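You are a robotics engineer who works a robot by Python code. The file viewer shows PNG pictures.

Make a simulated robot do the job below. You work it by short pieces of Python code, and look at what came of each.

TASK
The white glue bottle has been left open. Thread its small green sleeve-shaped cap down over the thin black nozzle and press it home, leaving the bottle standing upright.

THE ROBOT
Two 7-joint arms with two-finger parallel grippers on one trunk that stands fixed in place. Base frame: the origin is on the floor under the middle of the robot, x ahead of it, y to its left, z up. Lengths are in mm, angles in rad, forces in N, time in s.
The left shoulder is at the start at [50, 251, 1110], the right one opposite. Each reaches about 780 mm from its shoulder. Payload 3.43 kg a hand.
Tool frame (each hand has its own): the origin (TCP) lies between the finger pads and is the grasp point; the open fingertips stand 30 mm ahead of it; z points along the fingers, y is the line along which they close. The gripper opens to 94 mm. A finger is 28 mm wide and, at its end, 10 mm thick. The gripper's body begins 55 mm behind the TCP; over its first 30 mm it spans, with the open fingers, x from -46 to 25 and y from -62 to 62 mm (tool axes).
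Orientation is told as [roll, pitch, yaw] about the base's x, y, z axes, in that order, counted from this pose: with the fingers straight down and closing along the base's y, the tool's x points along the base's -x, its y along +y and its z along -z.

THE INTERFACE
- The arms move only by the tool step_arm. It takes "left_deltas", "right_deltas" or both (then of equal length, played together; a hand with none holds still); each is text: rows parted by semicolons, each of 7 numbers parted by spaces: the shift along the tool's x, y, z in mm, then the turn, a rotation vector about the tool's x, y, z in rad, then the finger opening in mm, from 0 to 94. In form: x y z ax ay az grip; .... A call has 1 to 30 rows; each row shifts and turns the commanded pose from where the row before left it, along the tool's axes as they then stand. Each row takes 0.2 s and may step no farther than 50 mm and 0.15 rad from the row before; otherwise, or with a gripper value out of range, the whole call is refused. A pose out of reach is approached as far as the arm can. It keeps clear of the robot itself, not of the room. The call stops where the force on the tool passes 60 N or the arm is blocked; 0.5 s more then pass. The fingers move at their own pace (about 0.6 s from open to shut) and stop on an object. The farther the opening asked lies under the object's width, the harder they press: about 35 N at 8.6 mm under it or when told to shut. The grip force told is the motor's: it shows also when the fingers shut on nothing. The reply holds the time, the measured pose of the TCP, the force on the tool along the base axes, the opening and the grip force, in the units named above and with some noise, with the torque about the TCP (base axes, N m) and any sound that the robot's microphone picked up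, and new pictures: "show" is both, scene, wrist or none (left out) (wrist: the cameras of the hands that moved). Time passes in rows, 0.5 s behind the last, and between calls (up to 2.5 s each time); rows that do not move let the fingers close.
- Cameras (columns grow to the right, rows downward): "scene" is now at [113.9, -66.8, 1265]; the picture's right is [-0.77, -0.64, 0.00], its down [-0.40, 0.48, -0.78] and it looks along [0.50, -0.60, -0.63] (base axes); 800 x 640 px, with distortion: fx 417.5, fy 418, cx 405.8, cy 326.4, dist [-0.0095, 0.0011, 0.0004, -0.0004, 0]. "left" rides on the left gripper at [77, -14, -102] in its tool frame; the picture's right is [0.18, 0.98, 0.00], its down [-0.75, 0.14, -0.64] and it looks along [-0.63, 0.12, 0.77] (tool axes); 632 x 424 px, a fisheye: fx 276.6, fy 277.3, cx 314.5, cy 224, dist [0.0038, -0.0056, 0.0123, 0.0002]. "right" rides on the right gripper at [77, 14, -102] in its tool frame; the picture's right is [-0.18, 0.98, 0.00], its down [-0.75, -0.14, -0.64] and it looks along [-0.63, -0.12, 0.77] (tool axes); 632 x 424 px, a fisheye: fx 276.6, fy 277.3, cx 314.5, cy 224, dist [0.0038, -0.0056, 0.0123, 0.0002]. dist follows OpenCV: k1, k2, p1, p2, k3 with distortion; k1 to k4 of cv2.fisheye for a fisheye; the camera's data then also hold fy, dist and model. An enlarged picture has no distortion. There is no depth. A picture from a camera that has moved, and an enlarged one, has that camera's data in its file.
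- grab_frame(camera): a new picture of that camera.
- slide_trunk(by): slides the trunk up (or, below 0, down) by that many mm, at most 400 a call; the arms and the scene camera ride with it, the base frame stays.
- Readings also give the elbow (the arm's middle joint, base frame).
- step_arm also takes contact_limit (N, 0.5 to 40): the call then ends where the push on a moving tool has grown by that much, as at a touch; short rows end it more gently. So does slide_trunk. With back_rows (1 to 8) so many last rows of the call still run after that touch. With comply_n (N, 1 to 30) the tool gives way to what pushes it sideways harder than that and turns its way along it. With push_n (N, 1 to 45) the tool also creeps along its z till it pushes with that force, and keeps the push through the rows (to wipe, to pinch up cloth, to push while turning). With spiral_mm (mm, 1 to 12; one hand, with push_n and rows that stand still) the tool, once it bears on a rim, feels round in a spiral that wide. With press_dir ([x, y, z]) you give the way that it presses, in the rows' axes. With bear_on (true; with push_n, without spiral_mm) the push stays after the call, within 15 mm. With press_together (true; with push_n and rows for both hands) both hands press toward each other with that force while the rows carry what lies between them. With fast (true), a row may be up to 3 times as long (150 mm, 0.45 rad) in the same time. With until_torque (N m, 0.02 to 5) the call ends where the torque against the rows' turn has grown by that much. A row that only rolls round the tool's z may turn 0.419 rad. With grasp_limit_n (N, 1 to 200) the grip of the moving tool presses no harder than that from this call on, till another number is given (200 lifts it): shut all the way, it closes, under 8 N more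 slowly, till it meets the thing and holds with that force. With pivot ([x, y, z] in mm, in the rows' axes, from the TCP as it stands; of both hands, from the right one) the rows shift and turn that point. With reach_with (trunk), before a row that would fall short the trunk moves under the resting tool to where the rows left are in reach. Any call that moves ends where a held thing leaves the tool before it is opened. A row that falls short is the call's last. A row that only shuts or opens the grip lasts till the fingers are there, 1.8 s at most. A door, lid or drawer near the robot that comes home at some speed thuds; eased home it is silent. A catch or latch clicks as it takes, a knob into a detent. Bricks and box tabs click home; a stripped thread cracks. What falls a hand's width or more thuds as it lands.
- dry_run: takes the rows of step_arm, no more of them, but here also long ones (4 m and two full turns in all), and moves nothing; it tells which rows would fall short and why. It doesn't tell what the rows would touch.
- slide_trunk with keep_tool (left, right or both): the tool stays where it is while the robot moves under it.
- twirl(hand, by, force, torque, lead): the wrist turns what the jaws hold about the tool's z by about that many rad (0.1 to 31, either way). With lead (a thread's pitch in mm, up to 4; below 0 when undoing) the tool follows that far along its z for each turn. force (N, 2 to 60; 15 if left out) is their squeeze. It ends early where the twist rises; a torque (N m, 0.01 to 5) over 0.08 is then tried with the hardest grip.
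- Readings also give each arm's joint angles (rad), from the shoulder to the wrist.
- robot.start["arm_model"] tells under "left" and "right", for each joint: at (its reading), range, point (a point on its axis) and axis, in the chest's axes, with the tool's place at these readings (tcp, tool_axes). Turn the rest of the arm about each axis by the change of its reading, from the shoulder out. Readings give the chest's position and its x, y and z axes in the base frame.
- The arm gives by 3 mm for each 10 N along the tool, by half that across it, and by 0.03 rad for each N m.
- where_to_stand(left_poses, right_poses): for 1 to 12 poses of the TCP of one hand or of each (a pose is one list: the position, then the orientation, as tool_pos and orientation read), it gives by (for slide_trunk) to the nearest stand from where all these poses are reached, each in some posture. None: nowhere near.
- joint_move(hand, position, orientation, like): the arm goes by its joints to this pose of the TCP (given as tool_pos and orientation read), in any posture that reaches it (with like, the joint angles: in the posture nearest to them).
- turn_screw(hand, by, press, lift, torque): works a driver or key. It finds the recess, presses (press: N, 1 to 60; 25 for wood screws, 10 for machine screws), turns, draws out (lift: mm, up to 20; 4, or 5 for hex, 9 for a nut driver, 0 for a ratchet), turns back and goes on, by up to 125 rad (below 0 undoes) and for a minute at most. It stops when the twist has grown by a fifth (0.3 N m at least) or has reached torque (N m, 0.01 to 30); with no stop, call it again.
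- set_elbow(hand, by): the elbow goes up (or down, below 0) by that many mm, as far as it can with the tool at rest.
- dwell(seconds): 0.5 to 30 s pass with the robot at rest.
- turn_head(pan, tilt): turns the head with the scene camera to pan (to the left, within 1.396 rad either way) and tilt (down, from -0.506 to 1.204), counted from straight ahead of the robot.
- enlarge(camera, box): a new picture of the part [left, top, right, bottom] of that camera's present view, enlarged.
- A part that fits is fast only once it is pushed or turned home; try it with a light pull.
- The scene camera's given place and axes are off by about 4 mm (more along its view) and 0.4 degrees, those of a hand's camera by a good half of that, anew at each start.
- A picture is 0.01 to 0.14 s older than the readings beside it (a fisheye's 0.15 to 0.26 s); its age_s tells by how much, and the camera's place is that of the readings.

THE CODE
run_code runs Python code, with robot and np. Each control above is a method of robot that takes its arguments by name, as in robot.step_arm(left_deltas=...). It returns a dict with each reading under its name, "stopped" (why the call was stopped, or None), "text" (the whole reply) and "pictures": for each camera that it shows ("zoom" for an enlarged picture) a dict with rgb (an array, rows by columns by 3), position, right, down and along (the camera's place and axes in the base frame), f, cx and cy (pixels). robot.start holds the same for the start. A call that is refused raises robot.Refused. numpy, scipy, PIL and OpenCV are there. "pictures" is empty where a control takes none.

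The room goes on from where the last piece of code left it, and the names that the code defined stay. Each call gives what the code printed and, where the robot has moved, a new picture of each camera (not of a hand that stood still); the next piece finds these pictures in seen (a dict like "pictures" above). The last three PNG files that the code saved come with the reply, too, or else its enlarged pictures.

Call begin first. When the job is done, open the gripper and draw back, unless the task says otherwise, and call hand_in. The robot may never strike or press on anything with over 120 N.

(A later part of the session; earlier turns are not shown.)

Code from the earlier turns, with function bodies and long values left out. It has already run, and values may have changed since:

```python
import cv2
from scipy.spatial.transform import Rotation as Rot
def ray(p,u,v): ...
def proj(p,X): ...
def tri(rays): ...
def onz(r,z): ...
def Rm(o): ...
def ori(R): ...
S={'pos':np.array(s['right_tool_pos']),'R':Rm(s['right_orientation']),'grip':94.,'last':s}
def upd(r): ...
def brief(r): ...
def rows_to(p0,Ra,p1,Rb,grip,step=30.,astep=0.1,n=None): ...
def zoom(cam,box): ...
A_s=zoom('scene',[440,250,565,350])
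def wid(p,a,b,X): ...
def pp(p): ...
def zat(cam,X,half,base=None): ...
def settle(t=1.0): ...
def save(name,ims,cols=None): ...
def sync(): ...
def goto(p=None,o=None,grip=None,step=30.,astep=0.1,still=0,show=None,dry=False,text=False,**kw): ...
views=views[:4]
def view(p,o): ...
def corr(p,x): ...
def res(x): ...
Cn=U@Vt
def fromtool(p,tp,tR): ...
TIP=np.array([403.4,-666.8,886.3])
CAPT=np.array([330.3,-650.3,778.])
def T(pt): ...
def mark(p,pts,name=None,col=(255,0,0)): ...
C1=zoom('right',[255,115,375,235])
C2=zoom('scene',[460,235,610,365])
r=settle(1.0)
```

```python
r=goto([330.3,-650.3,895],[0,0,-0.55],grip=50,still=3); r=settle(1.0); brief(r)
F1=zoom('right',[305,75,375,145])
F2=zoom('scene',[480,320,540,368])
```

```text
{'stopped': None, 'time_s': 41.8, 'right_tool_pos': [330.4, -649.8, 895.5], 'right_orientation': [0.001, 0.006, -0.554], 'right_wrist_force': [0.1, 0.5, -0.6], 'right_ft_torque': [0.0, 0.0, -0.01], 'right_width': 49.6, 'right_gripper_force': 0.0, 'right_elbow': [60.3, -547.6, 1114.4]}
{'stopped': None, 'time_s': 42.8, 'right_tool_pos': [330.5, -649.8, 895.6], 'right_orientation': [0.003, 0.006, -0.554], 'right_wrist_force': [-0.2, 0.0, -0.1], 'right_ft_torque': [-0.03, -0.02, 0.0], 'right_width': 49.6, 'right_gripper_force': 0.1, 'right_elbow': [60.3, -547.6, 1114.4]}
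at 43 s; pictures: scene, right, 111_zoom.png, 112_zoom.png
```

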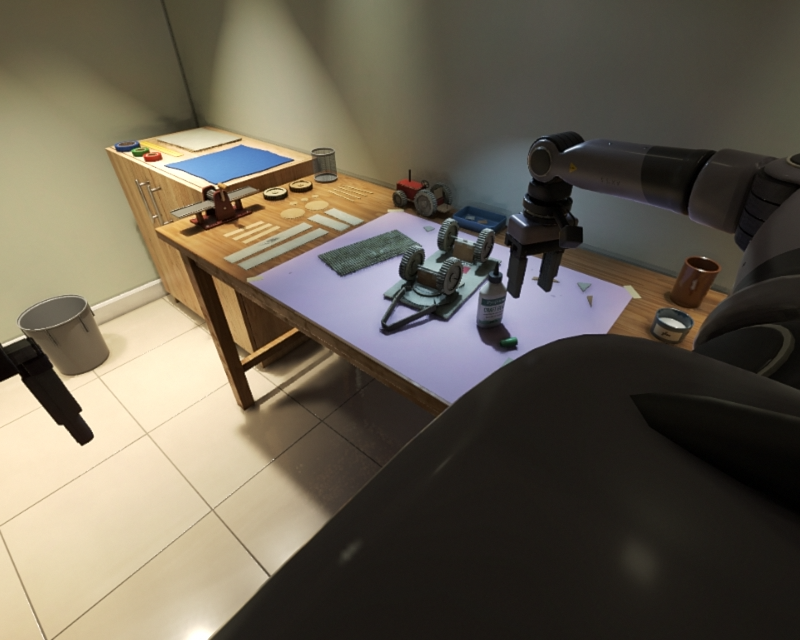

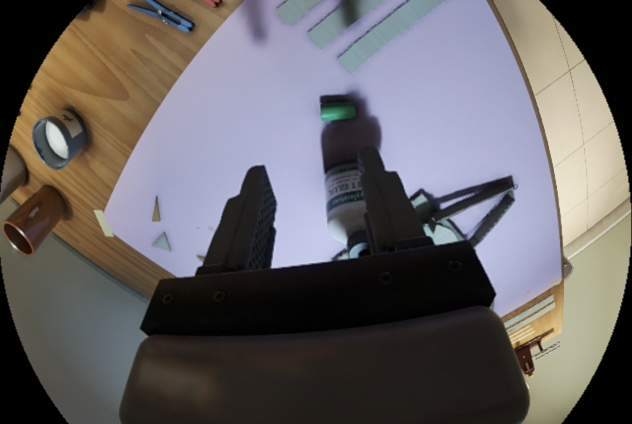

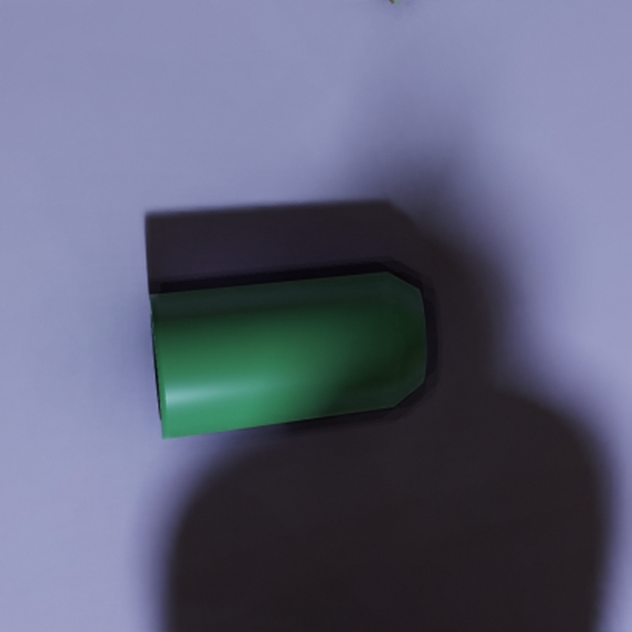

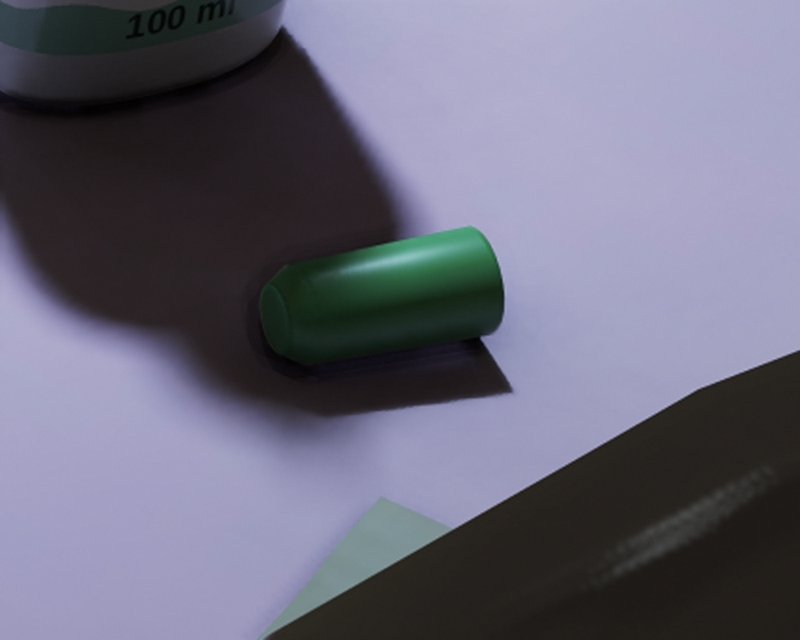

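```python
for zc in (755,757,759):
    a=onz(ray(F1,162,366),zc); b=onz(ray(F1,417,338),zc)
    d=a-b; print(zc,a,b,np.linalg.norm(d),np.degrees(np.arctan2(d[1],d[0])))
    for u0,u1 in [((152,294),(164,438)),((384,271),(392,408))]:
        r0=ray(F1,*u0)[1]; r1=ray(F1,*u1)[1]; m=onz((F1['position'],r0+r1),zc)
        print('  dia',np.arccos(r0@r1)*np.linalg.norm(m-F1['position']),m)
# scene view, corrected by the offset seen on the standing cap
for zc in (757,):
    off=CAPT-onz(ray(A_s,510,517),CAPT[2]); print(off)
    print(onz(ray(F2,481,281),zc)+off, onz(ray(F2,274,318),zc)+off)
# standing cap height from C1
print(tri([ray(C1,328,443),ray(views[5]['cap'],380,304),ray(views[4]['cap'],375,356)]))
for zz in (746,748,750,752): print(zz,onz(ray(C1,324,238),zz)-np.array([CAPT[0],CAPT[1],zz]))
```

```text
755 [ 330.256 -643.441  755.   ] [ 347.591 -619.81   755.   ] 29.307832666745046 -126.26284430371858
  dia 15.381824884772534 [ 330.027 -643.844  755.   ]
  dia 14.477733988083768 [ 345.563 -622.416  755.   ]
757 [ 329.777 -643.08   757.   ] [ 346.969 -619.644  757.   ] 29.06611858289558 -126.26284430371868
  dia 15.25496447335173 [ 329.55  -643.479  757.   ]
  dia 14.358329996429468 [ 344.958 -622.229  757.   ]
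759 [ 329.298 -642.72   759.   ] [ 346.347 -619.478  759.   ] 28.82440449904617 -126.26284430371858
  dia 15.128104061930925 [ 329.073 -643.115  759.   ]
  dia 14.23892600477517 [ 344.352 -622.042  759.   ]
[-2.004  8.593  0.   ]
[ 329.515 -640.677  757.   ] [ 347.799 -615.287  757.   ]
(array([ 330.204, -651.052,  777.662]), [0.18, 0.36, 0.34])
746 [-5.321  3.454  0.   ]
748 [-6.064  4.11   0.   ]
750 [-6.807  4.765  0.   ]
752 [-7.55   5.421  0.   ]
at 43 s; pictures: none, as the robot has not moved
```

```python
def projN(p,X):
    d=X-p['position']; c=np.stack([d@p['right'],d@p['down'],d@p['along']],-1)
    rr=np.hypot(c[...,0],c[...,1])+1e-9; th=np.arctan2(rr,c[...,2]); k=p['dist']
    td=th*(1+k[0]*th**2+k[1]*th**4+k[2]*th**6+k[3]*th**8)
    return (p['f']*td*c[...,0]/rr+p['cx']).astype('f4'),(p['fy']*td*c[...,1]/rr+p['cy']).astype('f4')
def ortho(p,z=749.):
    xs=np.arange(550,100,-0.8); ys=np.arange(-430,-900,-0.8)
    X=np.stack(list(np.meshgrid(xs,ys,indexing='ij'))+[np.full((len(xs),len(ys)),z)],-1)
    u,v=projN(p,X); im=cv2.remap(p['rgb'],u,v,cv2.INTER_LINEAR)
    for x in range(150,550,50):
        i=int((550-x)/0.8); cv2.line(im,(0,i),(im.shape[1],i),(255,255,0),1); cv2.putText(im,str(x),(0,i-2),0,0.4,(255,0,0))
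    for y in range(-450,-900,-50):
        j=int((-430-y)/0.8); cv2.line(im,(j,0),(j,im.shape[0]),(255,255,0),1); cv2.putText(im,str(y),(j+2,12),0,0.4,(255,0,0))
    return im
save('o.png',[ortho(views[6]['full']),ortho(seen['right'])])
p=seen['right']
for uv in [(160,280),(469,241)]:
    o,d=ray(p,*uv); o=S['mR'].T@(o-S['mpos']); d=S['mR'].T@d; print(o+d*(-55-o[2])/d[2])
```

```text
[ 24.84 -45.89 -55.  ]
[ 25.319  43.465 -55.   ]
at 43 s; pictures: o.png
```

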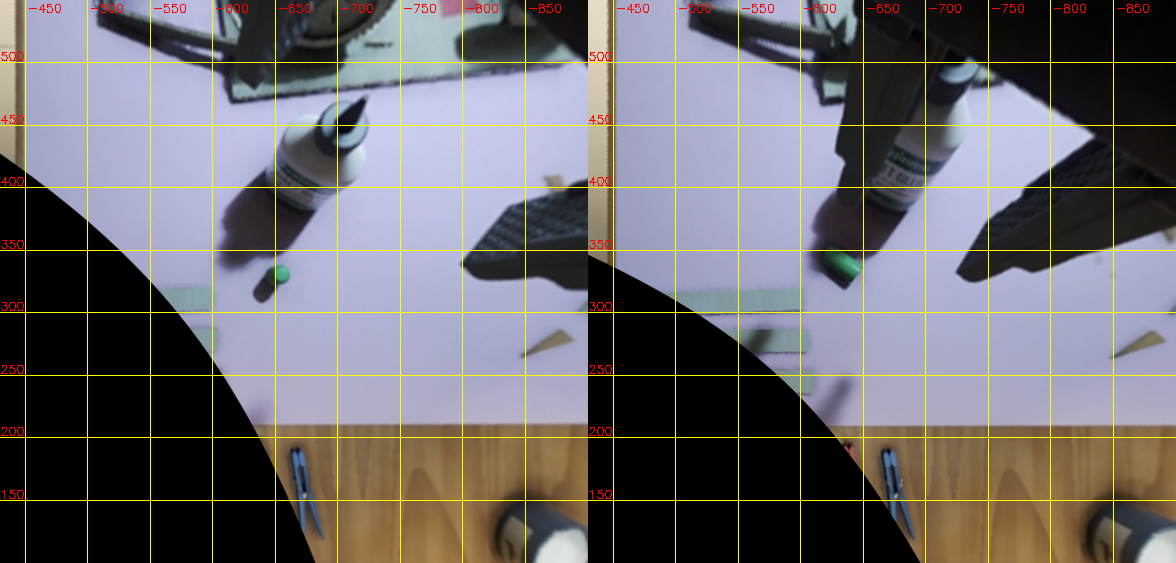

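```python
r=goto([335,-640,925],[0,0,-0.55],grip=32)
r=goto([341.8,-627.1,925],[0,0,-2.204],astep=0.12)
r=goto([341.8,-627.1,845],step=20); r=settle(1.0); brief(r); print(r['right_joint angles'])
H1=zoom('right',[265,95,365,195])
CC=np.array([338.5,-631.5,756.]); U=np.array([-0.592,-0.806,0])
mark(H1,[CC+14.5*U,CC-14.5*U,T([14,16,30]),T([14,-16,30])],'h1.png');
```

```text
{'stopped': None, 'time_s': 44.2, 'right_tool_pos': [335.7, -640.5, 925.5], 'right_orientation': [0.001, 0.005, -0.552], 'right_wrist_force': [0.0, 0.6, 0.8], 'right_ft_torque': [0.03, -0.04, 0.0], 'right_width': 31.8, 'right_gripper_force': 0.1, 'right_elbow': [61.4, -546.8, 1114.2]}
{'stopped': None, 'time_s': 47.5, 'right_tool_pos': [340.8, -627.8, 924.9], 'right_orientation': [-0.002, 0.005, -2.208], 'right_wrist_force': [0.2, -0.4, 0.2], 'right_ft_torque': [0.0, -0.01, -0.01], 'right_width': 31.8, 'right_gripper_force': 0.1, 'right_elbow': [63.6, -549.5, 1116.5]}
{'stopped': None, 'time_s': 48.7, 'right_tool_pos': [342.1, -626.8, 845.1], 'right_orientation': [-0.002, 0.005, -2.206], 'right_wrist_force': [0.5, -0.3, 0.0], 'right_ft_torque': [0.01, 0.01, 0.01], 'right_width': 31.8, 'right_gripper_force': 0.2, 'right_elbow': [70.5, -548.4, 1102.0]}
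{'stopped': None, 'time_s': 49.7, 'right_tool_pos': [342.1, -626.7, 845.4], 'right_orientation': [0.001, 0.005, -2.204], 'right_wrist_force': [0.4, 0.3, 0.2], 'right_ft_torque': [0.01, -0.02, -0.02], 'right_width': 31.8, 'right_gripper_force': 0.0, 'right_elbow': [70.5, -548.4, 1102.0]}
[0.517, 1.559, -0.745, 1.354, -1.527, 1.342, -1.15]
at 50 s; pictures: scene, right, h1.png
```

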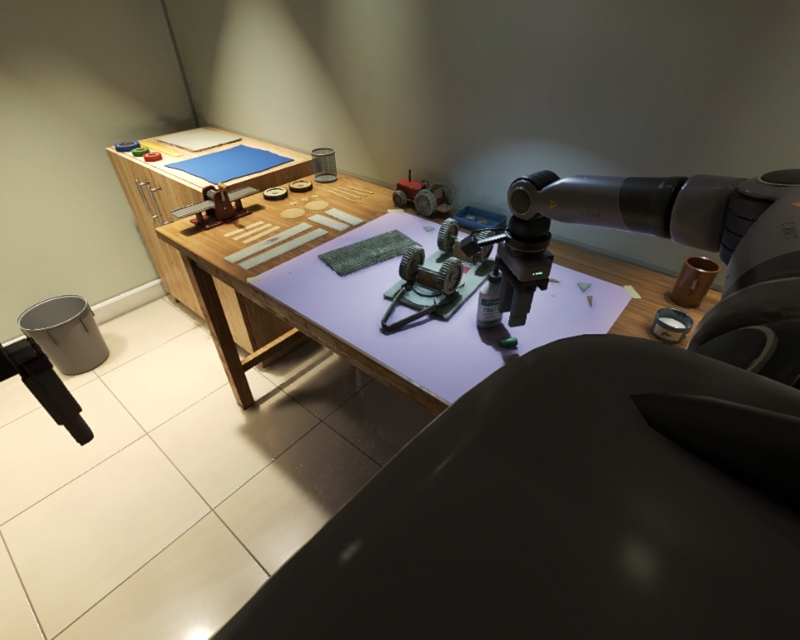

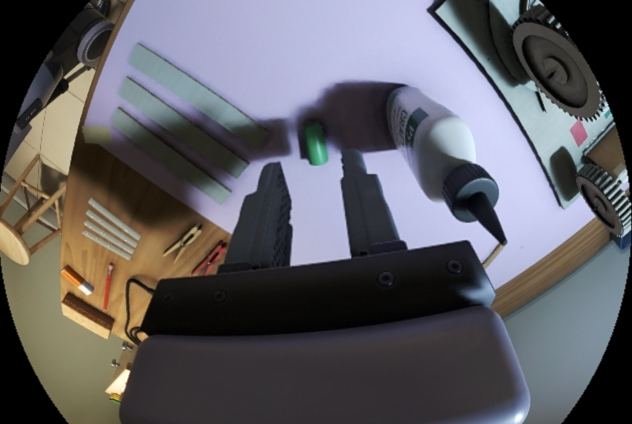

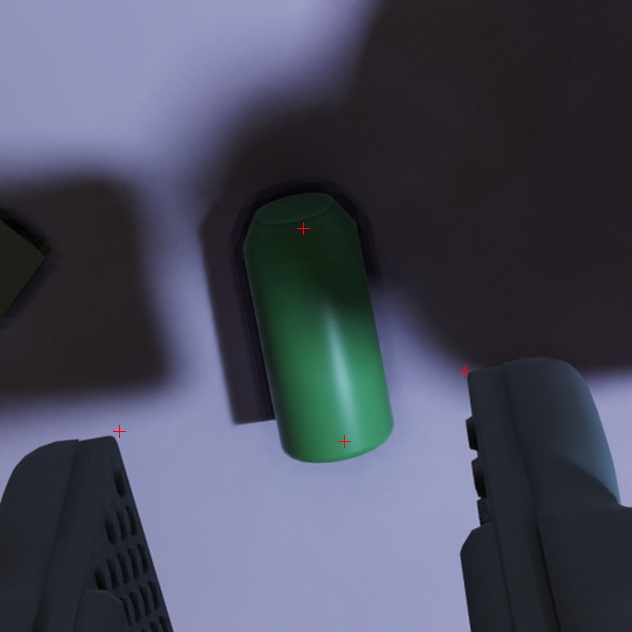

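```python
a=onz(ray(H1,337,436),756); b=onz(ray(H1,294,209),756); print(a,b,(a+b)/2,np.linalg.norm(a-b),np.degrees(np.arctan2(*(a-b)[[1,0]])))
print(tri([ray(H1,294,209),ray(F1,417,338)]),tri([ray(H1,337,436),ray(F1,162,366)]))
print('strip',onz(ray(H1,46,255),751))
r=goto([341.8,-627.1,797],step=8,contact_limit=2.5); r=settle(1.0); brief(r)
H2=zoom('right',[265,110,365,210])
mark(H2,[a,b,T([14,16,30]),T([14,-16,30])],'h1.png');
H3=zoom('scene',[455,235,595,365])
```

```text
[ 329.782 -641.99   756.   ] [ 348.005 -617.397  756.   ] [ 338.893 -629.694  756.   ] 30.60889634774559 -126.53828423289869
(array([ 347.65 , -618.907,  753.852]), [1.03, 1.03]) (array([ 329.847, -642.679,  755.849]), [0.62, 0.62])
strip [ 320.902 -599.43   751.   ]
{'stopped': None, 'time_s': 52.1, 'right_tool_pos': [341.8, -628.5, 796.7], 'right_orientation': [0.001, 0.005, -2.204], 'right_wrist_force': [0.3, -1.1, 0.0], 'right_ft_torque': [0.03, 0.01, 0.0], 'right_width': 31.8, 'right_gripper_force': 0.1, 'right_elbow': [78.7, -549.0, 1080.9]}
{'stopped': None, 'time_s': 53.1, 'right_tool_pos': [341.9, -628.5, 796.8], 'right_orientation': [0.001, 0.005, -2.204], 'right_wrist_force': [-0.6, 0.4, 0.5], 'right_ft_torque': [0.02, -0.02, 0.01], 'right_width': 31.8, 'right_gripper_force': 0.1, 'right_elbow': [78.7, -549.0, 1080.9]}
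at 53 s; pictures: scene, right, h1.png
```

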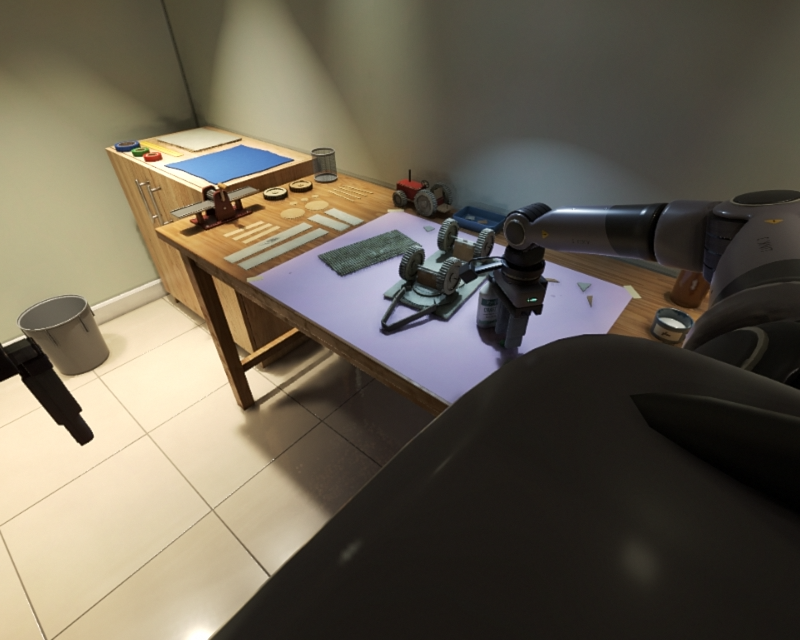

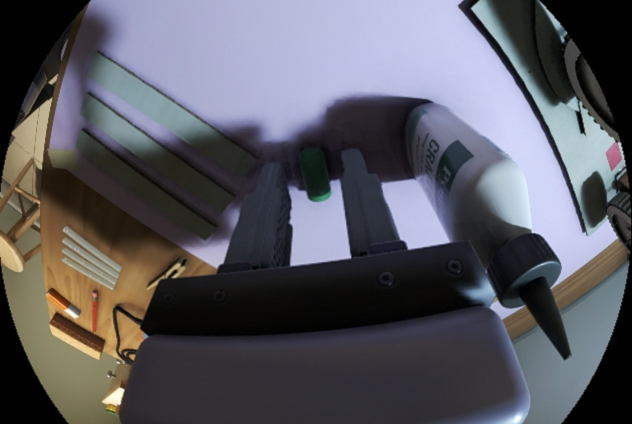

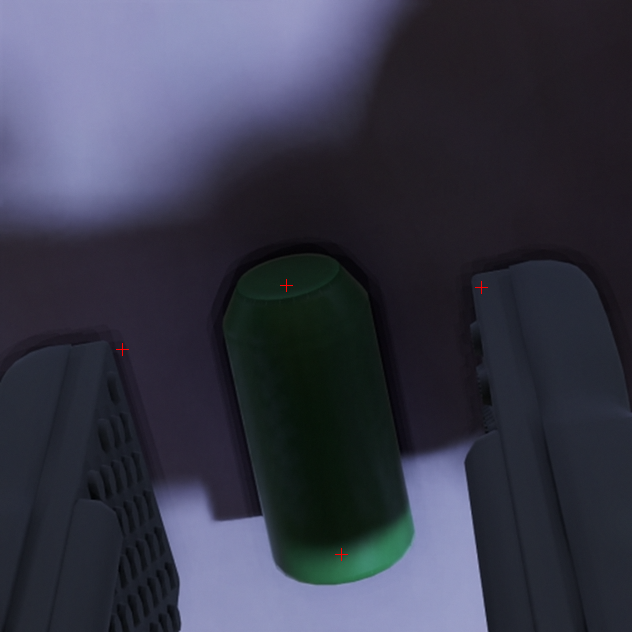

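```python
def toolcam(p):
    q=dict(p); q['position']=np.array([77,14,-102.]); q['right'],q['down'],q['along']=Cn.T; return q
q=toolcam(H2)
print('tips',onz(ray(q,107,341),30),onz(ray(q,473,274),30))
print('far tip',onz(ray(q,179,583),30))
q1=toolcam(C1); print('C1',onz(ray(q1,87,272),30),onz(ray(q1,508,198),30),onz(ray(q1,150,472),30))
zc=S['mpos'][2]-756
print('cap',onz(ray(q,289,277),zc),onz(ray(q,343,546),zc))
print('world',onz(ray(H2,289,277),756),onz(ray(H2,343,546),756))
print(S['pos'],S['mpos'])
```

```text
tips [ 14.123 -16.406  30.   ] [14.437 16.473 30.   ]
far tip [-12.763 -16.325  30.   ]
C1 [ 14.069 -22.337  30.   ] [14.166 22.683 30.   ] [-12.598 -22.536  30.   ]
cap [12.201 -0.351 40.8  ] [-18.639  -0.587  40.8  ]
world [ 348.796 -617.094  756.   ] [ 330.626 -641.469  756.   ]
[ 341.8 -627.1  797. ] [ 341.9 -628.5  796.8]
at 53 s; pictures: none, as the robot has not moved
```

```python
p=S['pos']-1.5*U
r=goto([p[0],p[1],787],step=4,contact_limit=2.5)
if not r['stopped']:
    r=goto([p[0],p[1],773],step=1.0,contact_limit=2.0)
r=settle(0.7); brief(r)
H2=zoom('right',[265,120,365,220])
```

```text
{'stopped': None, 'time_s': 54.0, 'right_tool_pos': [343.4, -626.2, 787.9], 'right_orientation': [0.001, 0.005, -2.204], 'right_wrist_force': [-0.6, 1.0, 0.3], 'right_ft_torque': [0.02, -0.02, -0.01], 'right_width': 31.8, 'right_gripper_force': 0.1, 'right_elbow': [82.6, -546.7, 1072.7]}
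{'stopped': "stopped in row 10 (right hand): the force on the tool changed by as much as was asked; the commanded pose now lies on the row's line, as far along as the tool got", 'time_s': 56.5, 'right_tool_pos': [341.8, -625.1, 780.9], 'right_orientation': [0.001, 0.005, -2.204], 'right_wrist_force': [0.5, -0.3, 0.0], 'right_ft_torque': [0.01, 0.01, 0.01], 'right_width': 31.8, 'right_gripper_force': 0.0, 'right_elbow': [84.2, -543.9, 1071.6]}
{'stopped': None, 'time_s': 57.2, 'right_tool_pos': [341.8, -625.2, 780.9], 'right_orientation': [0.001, 0.005, -2.204], 'right_wrist_force': [0.4, -0.6, 0.7], 'right_ft_torque': [0.0, -0.04, -0.01], 'right_width': 31.8, 'right_gripper_force': 0.1, 'right_elbow': [84.2, -543.9, 1071.6]}
at 57 s; pictures: scene, right, 134_zoom.png
```

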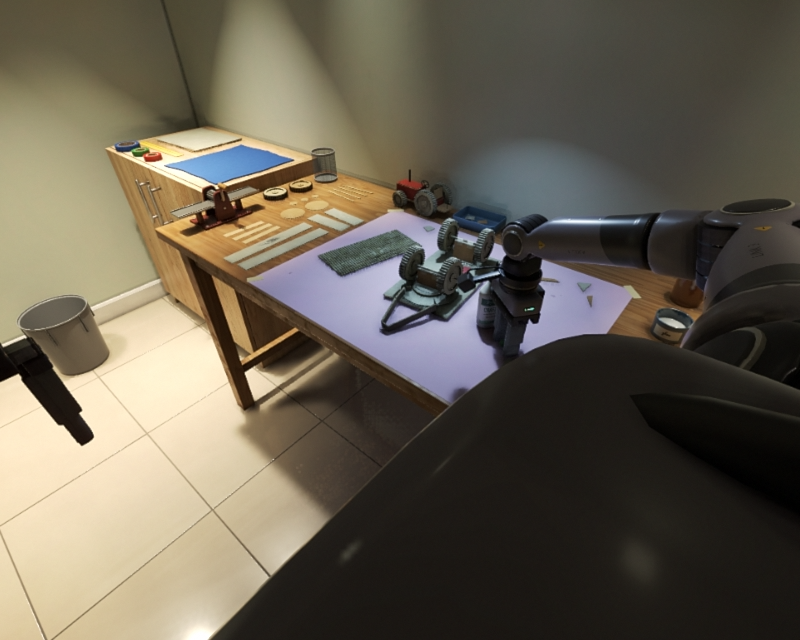

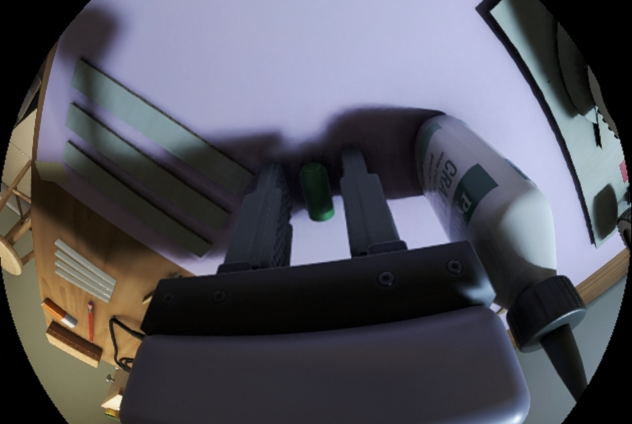

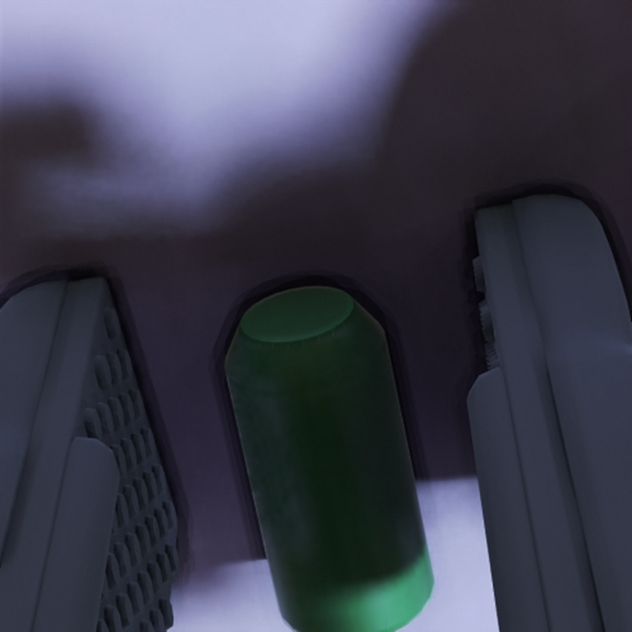

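```python
q=toolcam(H2)
print('cap',onz(ray(q,297,315),22.6),onz(ray(q,357,597),22.6))
r=goto(S['pos']+[0,0,0.8],still=1)
r=goto(grip=21,still=2)
r=goto(grip=0,still=6,grasp_limit_n=25)
r=settle(0.7); brief(r)
J0=zoom('right',[270,140,360,230])
```

```text
cap [11.241  0.359 22.6  ] [-19.385   0.299  22.6  ]
{'stopped': None, 'time_s': 57.8, 'right_tool_pos': [342.0, -625.6, 782.3], 'right_orientation': [0.001, 0.005, -2.204], 'right_wrist_force': [0.3, 0.3, 0.5], 'right_ft_torque': [-0.02, -0.02, 0.03], 'right_width': 31.8, 'right_gripper_force': 0.0, 'right_elbow': [84.2, -543.9, 1071.6]}
{'stopped': None, 'time_s': 59.4, 'right_tool_pos': [342.4, -625.3, 782.5], 'right_orientation': [-0.001, -0.005, -2.204], 'right_wrist_force': [0.9, 0.2, 0.5], 'right_ft_torque': [0.02, -0.01, 0.01], 'right_width': 20.9, 'right_gripper_force': 0.1, 'right_elbow': [80.8, -543.1, 1069.4]}
{'stopped': None, 'time_s': 62.0, 'right_tool_pos': [342.3, -625.8, 780.7], 'right_orientation': [-0.001, -0.005, -2.204], 'right_wrist_force': [0.0, 0.2, 0.4], 'right_ft_torque': [0.02, 0.01, -0.03], 'right_width': 15.0, 'right_gripper_force': 19.6, 'right_elbow': [80.8, -543.1, 1069.4]}
{'stopped': None, 'time_s': 62.7, 'right_tool_pos': [342.3, -625.8, 780.7], 'right_orientation': [-0.001, -0.005, -2.204], 'right_wrist_force': [-0.2, -0.2, -0.4], 'right_ft_torque': [0.0, 0.04, 0.01], 'right_width': 15.0, 'right_gripper_force': 19.5, 'right_elbow': [80.8, -543.1, 1069.4]}
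at 63 s; pictures: scene, right, 143_zoom.png
```

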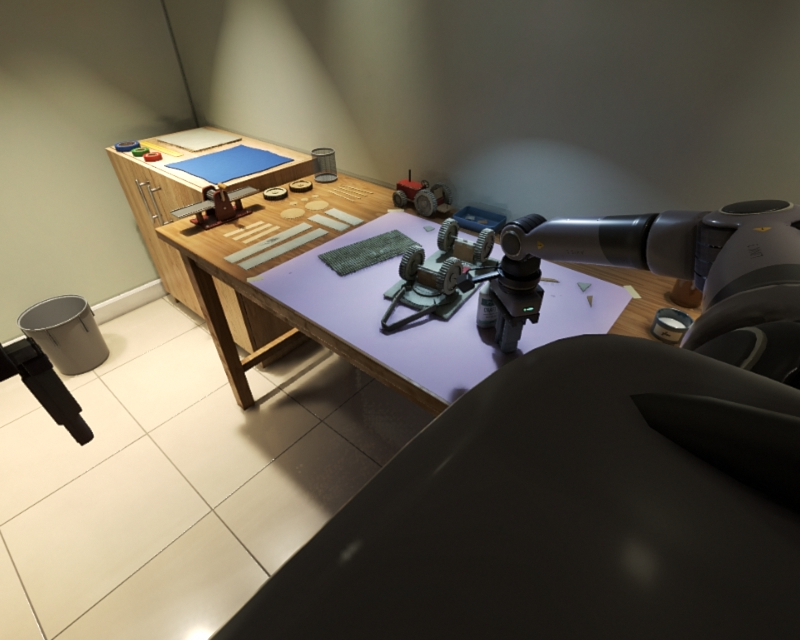

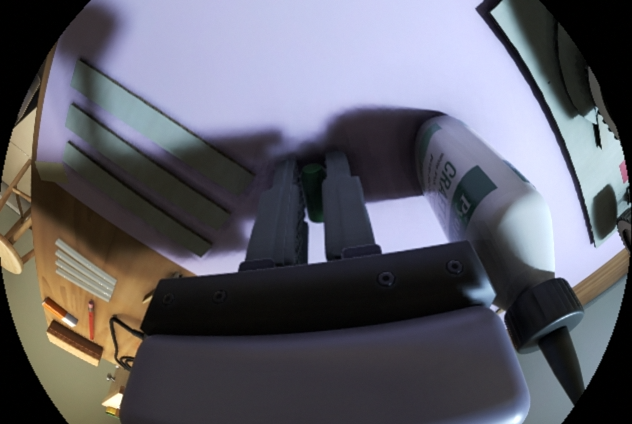

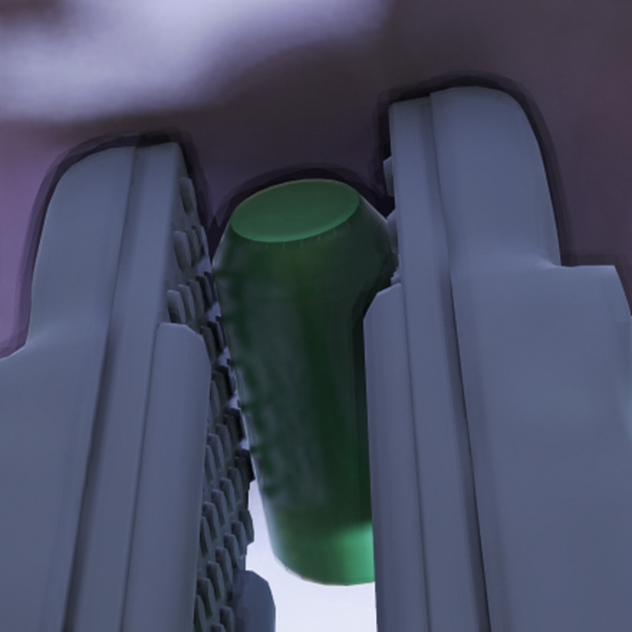

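```python
base=S['pos'].copy()
r=goto(base+[0,0,10],step=2.5)
J1=zoom('right',[270,140,360,230])
r=settle(4.0); brief(r)
J2=zoom('right',[270,140,360,230])
save('j.png',[J0['rgb'],J1['rgb'],J2['rgb']])
```

```text
{'stopped': None, 'time_s': 63.8, 'right_tool_pos': [341.0, -625.4, 792.0], 'right_orientation': [0.001, -0.004, -2.207], 'right_wrist_force': [-0.1, -0.9, 0.9], 'right_ft_torque': [-0.03, -0.02, 0.0], 'right_width': 15.0, 'right_gripper_force': 19.6, 'right_elbow': [79.1, -547.5, 1076.4]}
{'stopped': None, 'time_s': 67.8, 'right_tool_pos': [341.1, -625.3, 791.7], 'right_orientation': [-0.002, -0.004, -2.204], 'right_wrist_force': [0.0, -0.1, 0.3], 'right_ft_torque': [-0.01, 0.04, 0.01], 'right_width': 15.0, 'right_gripper_force': 19.0, 'right_elbow': [79.1, -547.5, 1076.4]}
at 68 s; pictures: scene, right, j.png
```

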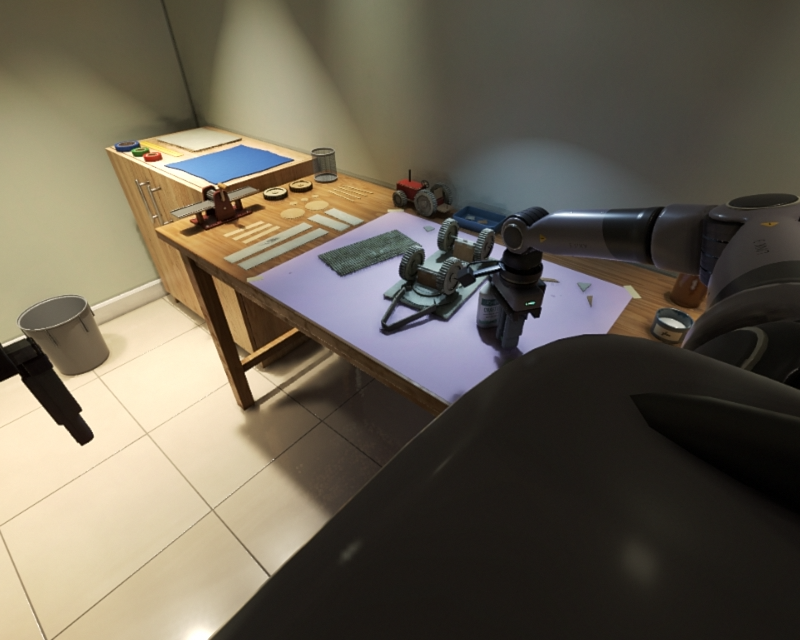

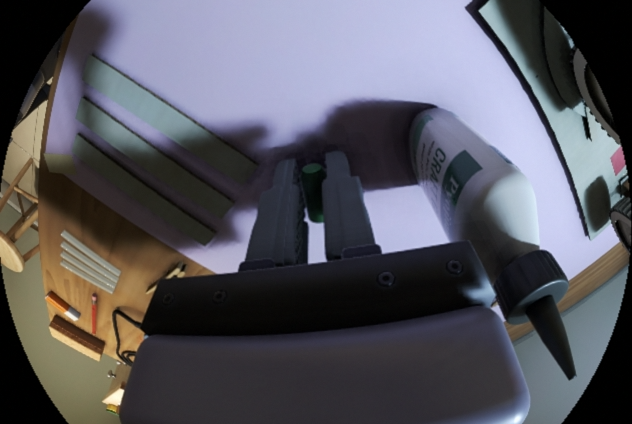

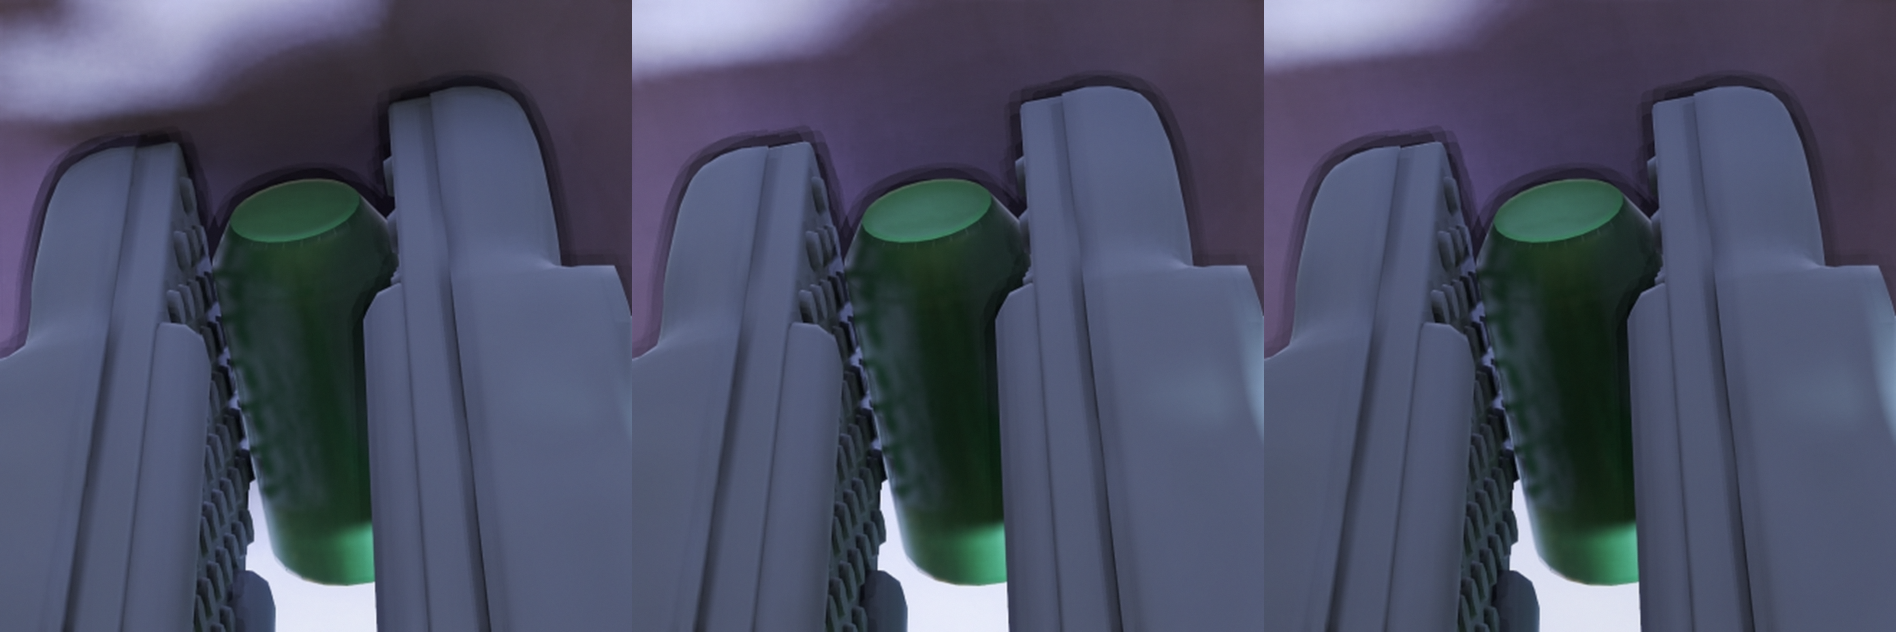

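```python
def chk(r):
    if r['stopped'] or r['right_width']<13: raise RuntimeError(r['text'])
    return r
chk(goto([335,-622,803],step=4))
chk(goto([275,-665,803],step=6))
chk(goto([275,-665,850],step=5))
chk(goto([275,-665,900],step=5))
r=settle(0.5); print(r['right_joint angles'])
J3=zoom('right',[270,140,360,230])
def Rside(beta,down=0.):
    z=np.array([np.cos(beta)*np.cos(down),np.sin(beta)*np.cos(down),-np.sin(down)]); y=np.array([np.sin(beta),-np.cos(beta),0]); return np.array([np.cross(y,z),y,z]).T
beta=np.radians(-20)
Rv=Rside(beta,np.pi/2); Rh=Rside(beta,0); print(ori(Rv))
rows=rows_to(S['pos'],S['R'],[290,-660,920],Rv,0,n=3)+rows_to(np.array([290,-660,920.]),Rv,[340,-645,920],Rh,0,n=14)+rows_to(np.array([340,-645,920.]),Rh,[382,-659,878],Rh,0,n=4)
print(robot.dry_run(right_deltas='; '.join(rows))['text'])
```

```text
{'stopped': None, 'time_s': 68.9, 'right_tool_pos': [336.8, -622.1, 802.5], 'right_orientation': [-0.001, -0.004, -2.204], 'right_wrist_force': [0.4, 0.6, 0.5], 'right_ft_torque': [-0.06, 0.0, 0.01], 'right_width': 15.0, 'right_gripper_force': 19.7, 'right_elbow': [73.9, -548.9, 1089.0]}
{'stopped': None, 'time_s': 71.9, 'right_tool_pos': [276.6, -665.0, 802.1], 'right_orientation': [-0.003, -0.002, -2.205], 'right_wrist_force': [-0.1, 0.5, 0.0], 'right_ft_torque': [-0.01, 0.03, 0.01], 'right_width': 15.0, 'right_gripper_force': 19.2, 'right_elbow': [51.5, -547.7, 1131.3]}
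{'stopped': None, 'time_s': 74.2, 'right_tool_pos': [275.8, -665.1, 850.1], 'right_orientation': [-0.001, -0.003, -2.205], 'right_wrist_force': [0.4, -0.5, -0.6], 'right_ft_torque': [-0.01, 0.04, -0.02], 'right_width': 15.0, 'right_gripper_force': 19.6, 'right_elbow': [43.1, -545.9, 1160.9]}
{'stopped': None, 'time_s': 76.7, 'right_tool_pos': [276.8, -667.5, 900.0], 'right_orientation': [0.0, -0.003, -2.204], 'right_wrist_force': [0.5, -0.6, 1.2], 'right_ft_torque': [-0.02, -0.01, 0.0], 'right_width': 15.0, 'right_gripper_force': 19.7, 'right_elbow': [33.3, -539.0, 1180.0]}
[0.396, 1.873, -0.833, 1.405, -1.21, 1.225, -1.346]
[0.    0.    2.793]
every row is in reach
at 77 s; pictures: scene, right, 160_zoom.png
```

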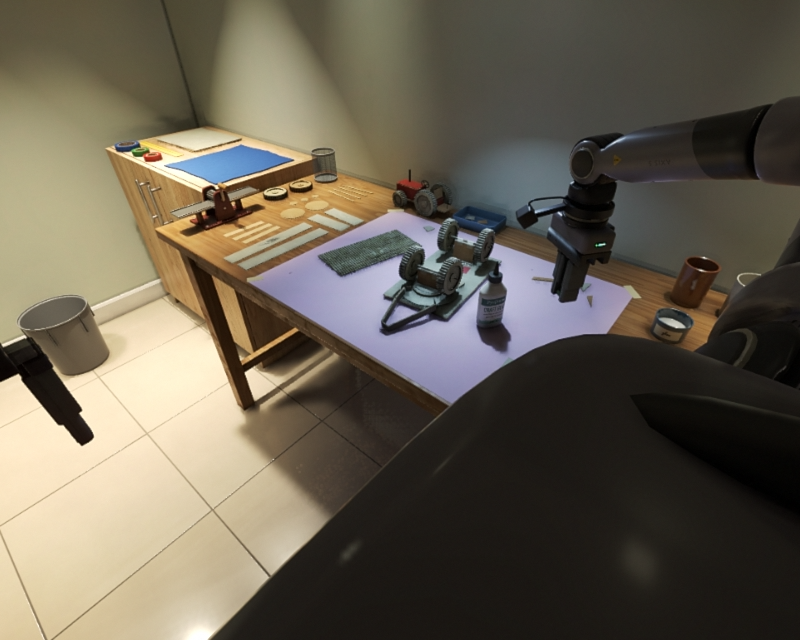

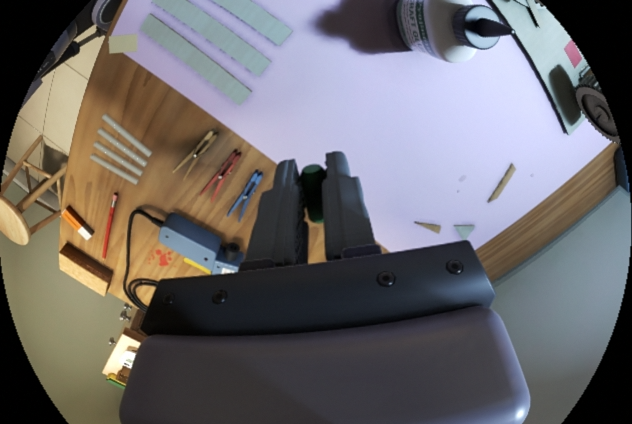

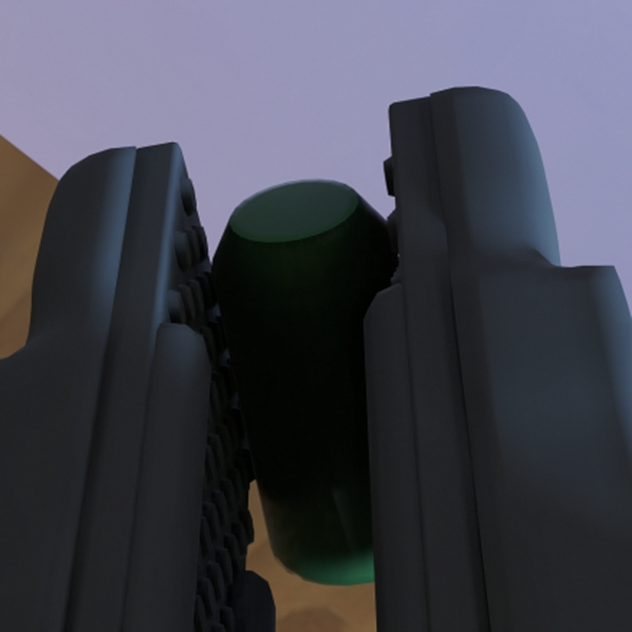

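```python
chk(goto([295,-655,930],Rv,astep=0.08,step=8))
for k,dn in enumerate((60,30)):
    r=chk(goto([305+10*k,-650,930],Rside(beta,np.radians(dn)),astep=0.06)); print(r['right_joint angles'])
```

```text
{'stopped': None, 'time_s': 80.9, 'right_tool_pos': [295.5, -655.4, 930.4], 'right_orientation': [-0.001, -0.006, 2.795], 'right_wrist_force': [-0.1, 0.4, 0.0], 'right_ft_torque': [0.05, -0.02, -0.01], 'right_width': 15.0, 'right_gripper_force': 19.8, 'right_elbow': [42.0, -533.8, 1197.3]}
{'stopped': None, 'time_s': 83.1, 'right_tool_pos': [305.9, -651.1, 929.3], 'right_orientation': [0.006, 0.524, 2.792], 'right_wrist_force': [-0.6, -0.2, -0.2], 'right_ft_torque': [-0.01, 0.02, -0.03], 'right_width': 15.0, 'right_gripper_force': 18.5, 'right_elbow': [-14.7, -515.5, 1234.5]}
[0.536, 2.122, -1.105, 1.766, -1.159, 0.518, 0.016]
{'stopped': None, 'time_s': 85.3, 'right_tool_pos': [314.9, -651.4, 930.7], 'right_orientation': [0.012, 1.041, 2.8], 'right_wrist_force': [1.3, -0.4, 0.3], 'right_ft_torque': [0.03, 0.02, 0.02], 'right_width': 15.0, 'right_gripper_force': 19.3, 'right_elbow': [-6.4, -510.7, 1247.9]}
[0.412, 2.162, -1.332, 1.918, -1.176, -0.365, 0.017]
at 85 s; pictures: scene, right
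```

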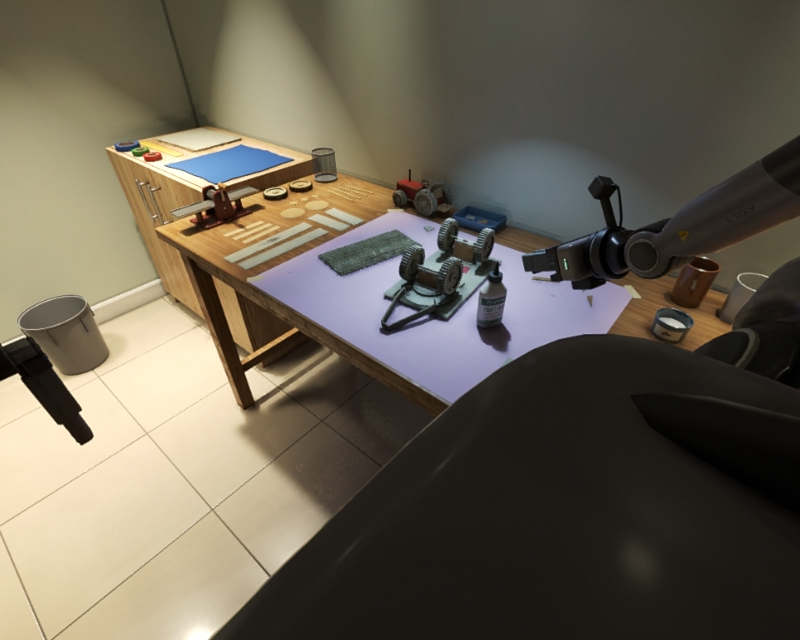

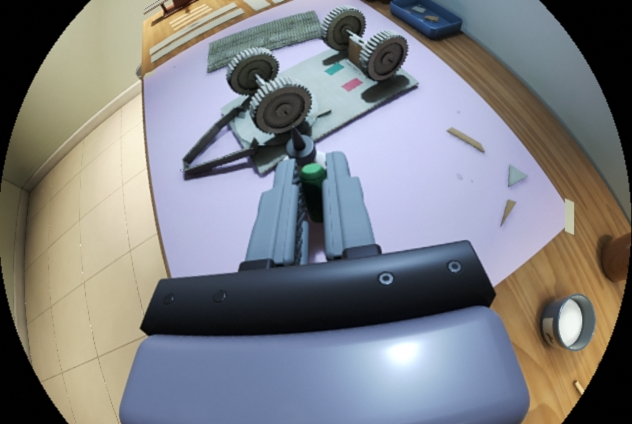

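```python
r=chk(goto([335,-642,930],Rh,astep=0.06)); print(r['right_joint angles']); print(S['mR'])
L={'pos':np.array(r['left_tool_pos']),'R':Rm(r['left_orientation'])}
bl=np.radians(-85)
for roll in (0,np.pi/2,-np.pi/2,np.pi-0.01):
    RL=Rside(bl,0)@Rot.from_rotvec([0,0,roll]).as_matrix()
    cam=np.array([470,-225,895.]); tp=cam-RL@np.array([77,-14,-102.])
    rows=rows_to(L['pos'],L['R'],tp,RL,94,n=24)
    print(roll,tp,robot.dry_run(left_deltas='; '.join(rows))['text'])
```

```text
{'stopped': None, 'time_s': 87.6, 'right_tool_pos': [334.8, -641.9, 930.0], 'right_orientation': [0.91, 1.566, -2.583], 'right_wrist_force': [0.3, 0.5, 0.3], 'right_ft_torque': [0.01, -0.02, 0.0], 'right_width': 15.0, 'right_gripper_force': 19.1, 'right_elbow': [10.1, -535.0, 1177.0]}
[0.515, 1.909, -1.552, 1.847, -1.194, -1.045, -0.14]
[[ 0.004 -0.344  0.939]
 [ 0.003 -0.939 -0.344]
 [ 1.     0.004 -0.003]]
0 [ 464.943 -327.832  818.   ] left hand would fall short: row 18, 19, 20, 21, 22, 23, 24 (row 18: the arm would meet the robot's body; short by 11.0 mm and 0.07 rad; no clear posture reaches the last pose from here; with reach_with the robot looks for a place from which the rows are in reach)
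1.5707963267948966 [ 555.597 -319.901  881.   ] left hand would fall short: row 18, 19, 20, 21, 22, 23, 24 (row 18: the arm would meet the robot's body; short by 5.0 mm and 0.017 rad; no clear posture reaches the last pose from here; with reach_with the robot looks for a place from which the rows are in reach)
-1.5707963267948966 [ 402.183 -333.323  909.   ] left hand would fall short: row 16, 17, 18, 19, 20, 21, 22, 23, 24 (row 16: joint 5 at its end (1 is at the shoulder); short by 15.0 mm and 0.122 rad; the last pose is in reach with the trunk moved by -150.0 mm; with reach_with the robot looks for a place from which the rows are in reach)
3.1315926535897933 [ 493.603 -325.325  971.856] left hand would fall short: row 22, 23, 24 (row 22: the arm would meet the robot's body; short by 11.0 mm and 0.07 rad; no clear posture reaches the last pose from here; with reach_with the robot looks for a place from which the rows are in reach)
at 88 s; pictures: scene, right
```

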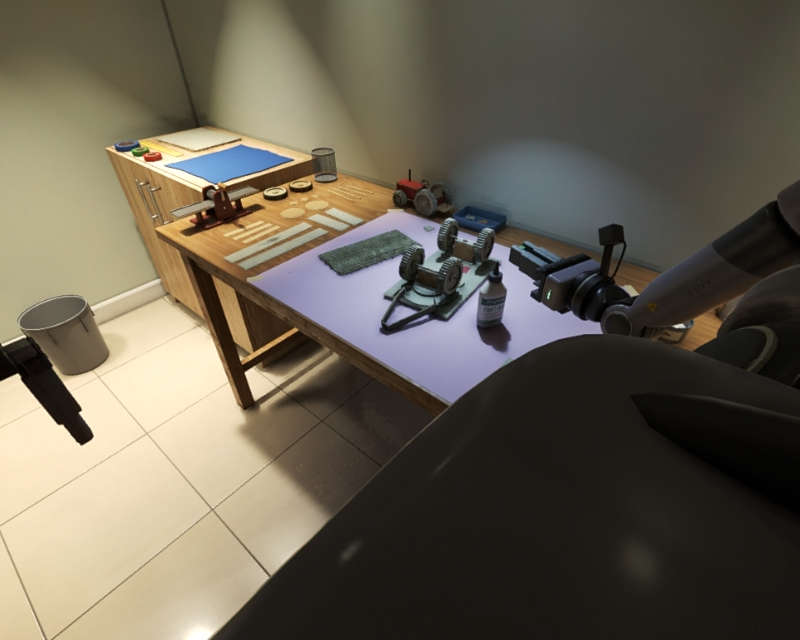

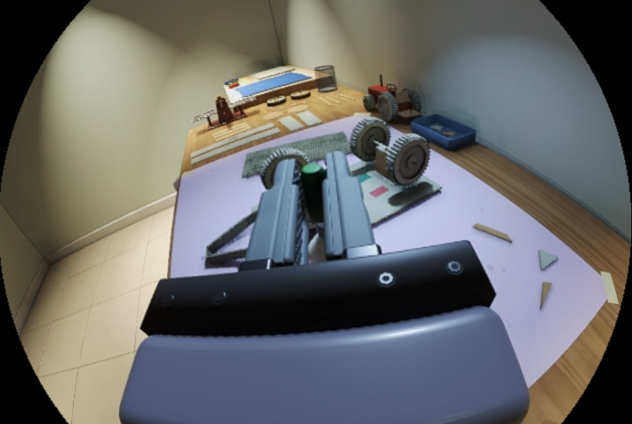

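```python
for cam,bl,roll in [([520,-140,900],-80,np.pi/2),([520,-100,900],-80,np.pi/2),([520,-170,900],-80,np.pi-0.01),([520,-140,900],-80,np.pi-0.01),([520,-100,900],-85,0),([500,-170,900],-65,np.pi/2)]:
    RL=Rside(np.radians(bl),0)@Rot.from_rotvec([0,0,roll]).as_matrix()
    tp=np.array(cam)-RL@np.array([77,-14,-102.])
    rows=rows_to(L['pos'],L['R'],tp,RL,94,n=26)
    print(cam,roll,tp,robot.dry_run(left_deltas='; '.join(rows))['text'][:170])
```

```text
[520, -140, 900] 1.5707963267948966 [ 613.542 -227.079  886.   ] left hand would fall short: row 22, 23, 24, 25, 26 (row 22: joint 7 at its end (1 is at the shoulder); short by 11.0 mm and 0.052 rad; no clear posture reaches the last p
[520, -100, 900] 1.5707963267948966 [ 613.542 -187.079  886.   ] left hand would fall short: row 23, 24, 25, 26 (row 23: joint 7 at its end (1 is at the shoulder); short by 11.0 mm and 0.07 rad; no clear posture reaches the last pose f
[520, -170, 900] 3.1315926535897933 [ 552.257 -267.886  976.856] left hand would fall short: row 26 (row 26: the arm would meet the robot's body; short by 11.0 mm and 0.07 rad; no clear posture reaches the last pose from here; with rea
[520, -140, 900] 3.1315926535897933 [ 552.257 -237.886  976.856] every row is in reach
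[520, -100, 900] 0 [ 514.943 -202.832  823.   ] left hand would fall short: row 25, 26 (row 25: the arm would meet the robot's body; short by 10.0 mm and 0.07 rad; the last pose is in reach with the trunk moved by -150
[500, -170, 900] 1.5707963267948966 [ 612.893 -229.902  886.   ] left hand would fall short: row 23, 24, 25, 26 (row 23: the arm would meet the robot's body; short by 3.0 mm and 0.017 rad; the last pose is in reach with the trunk moved
at 88 s; pictures: scene
```

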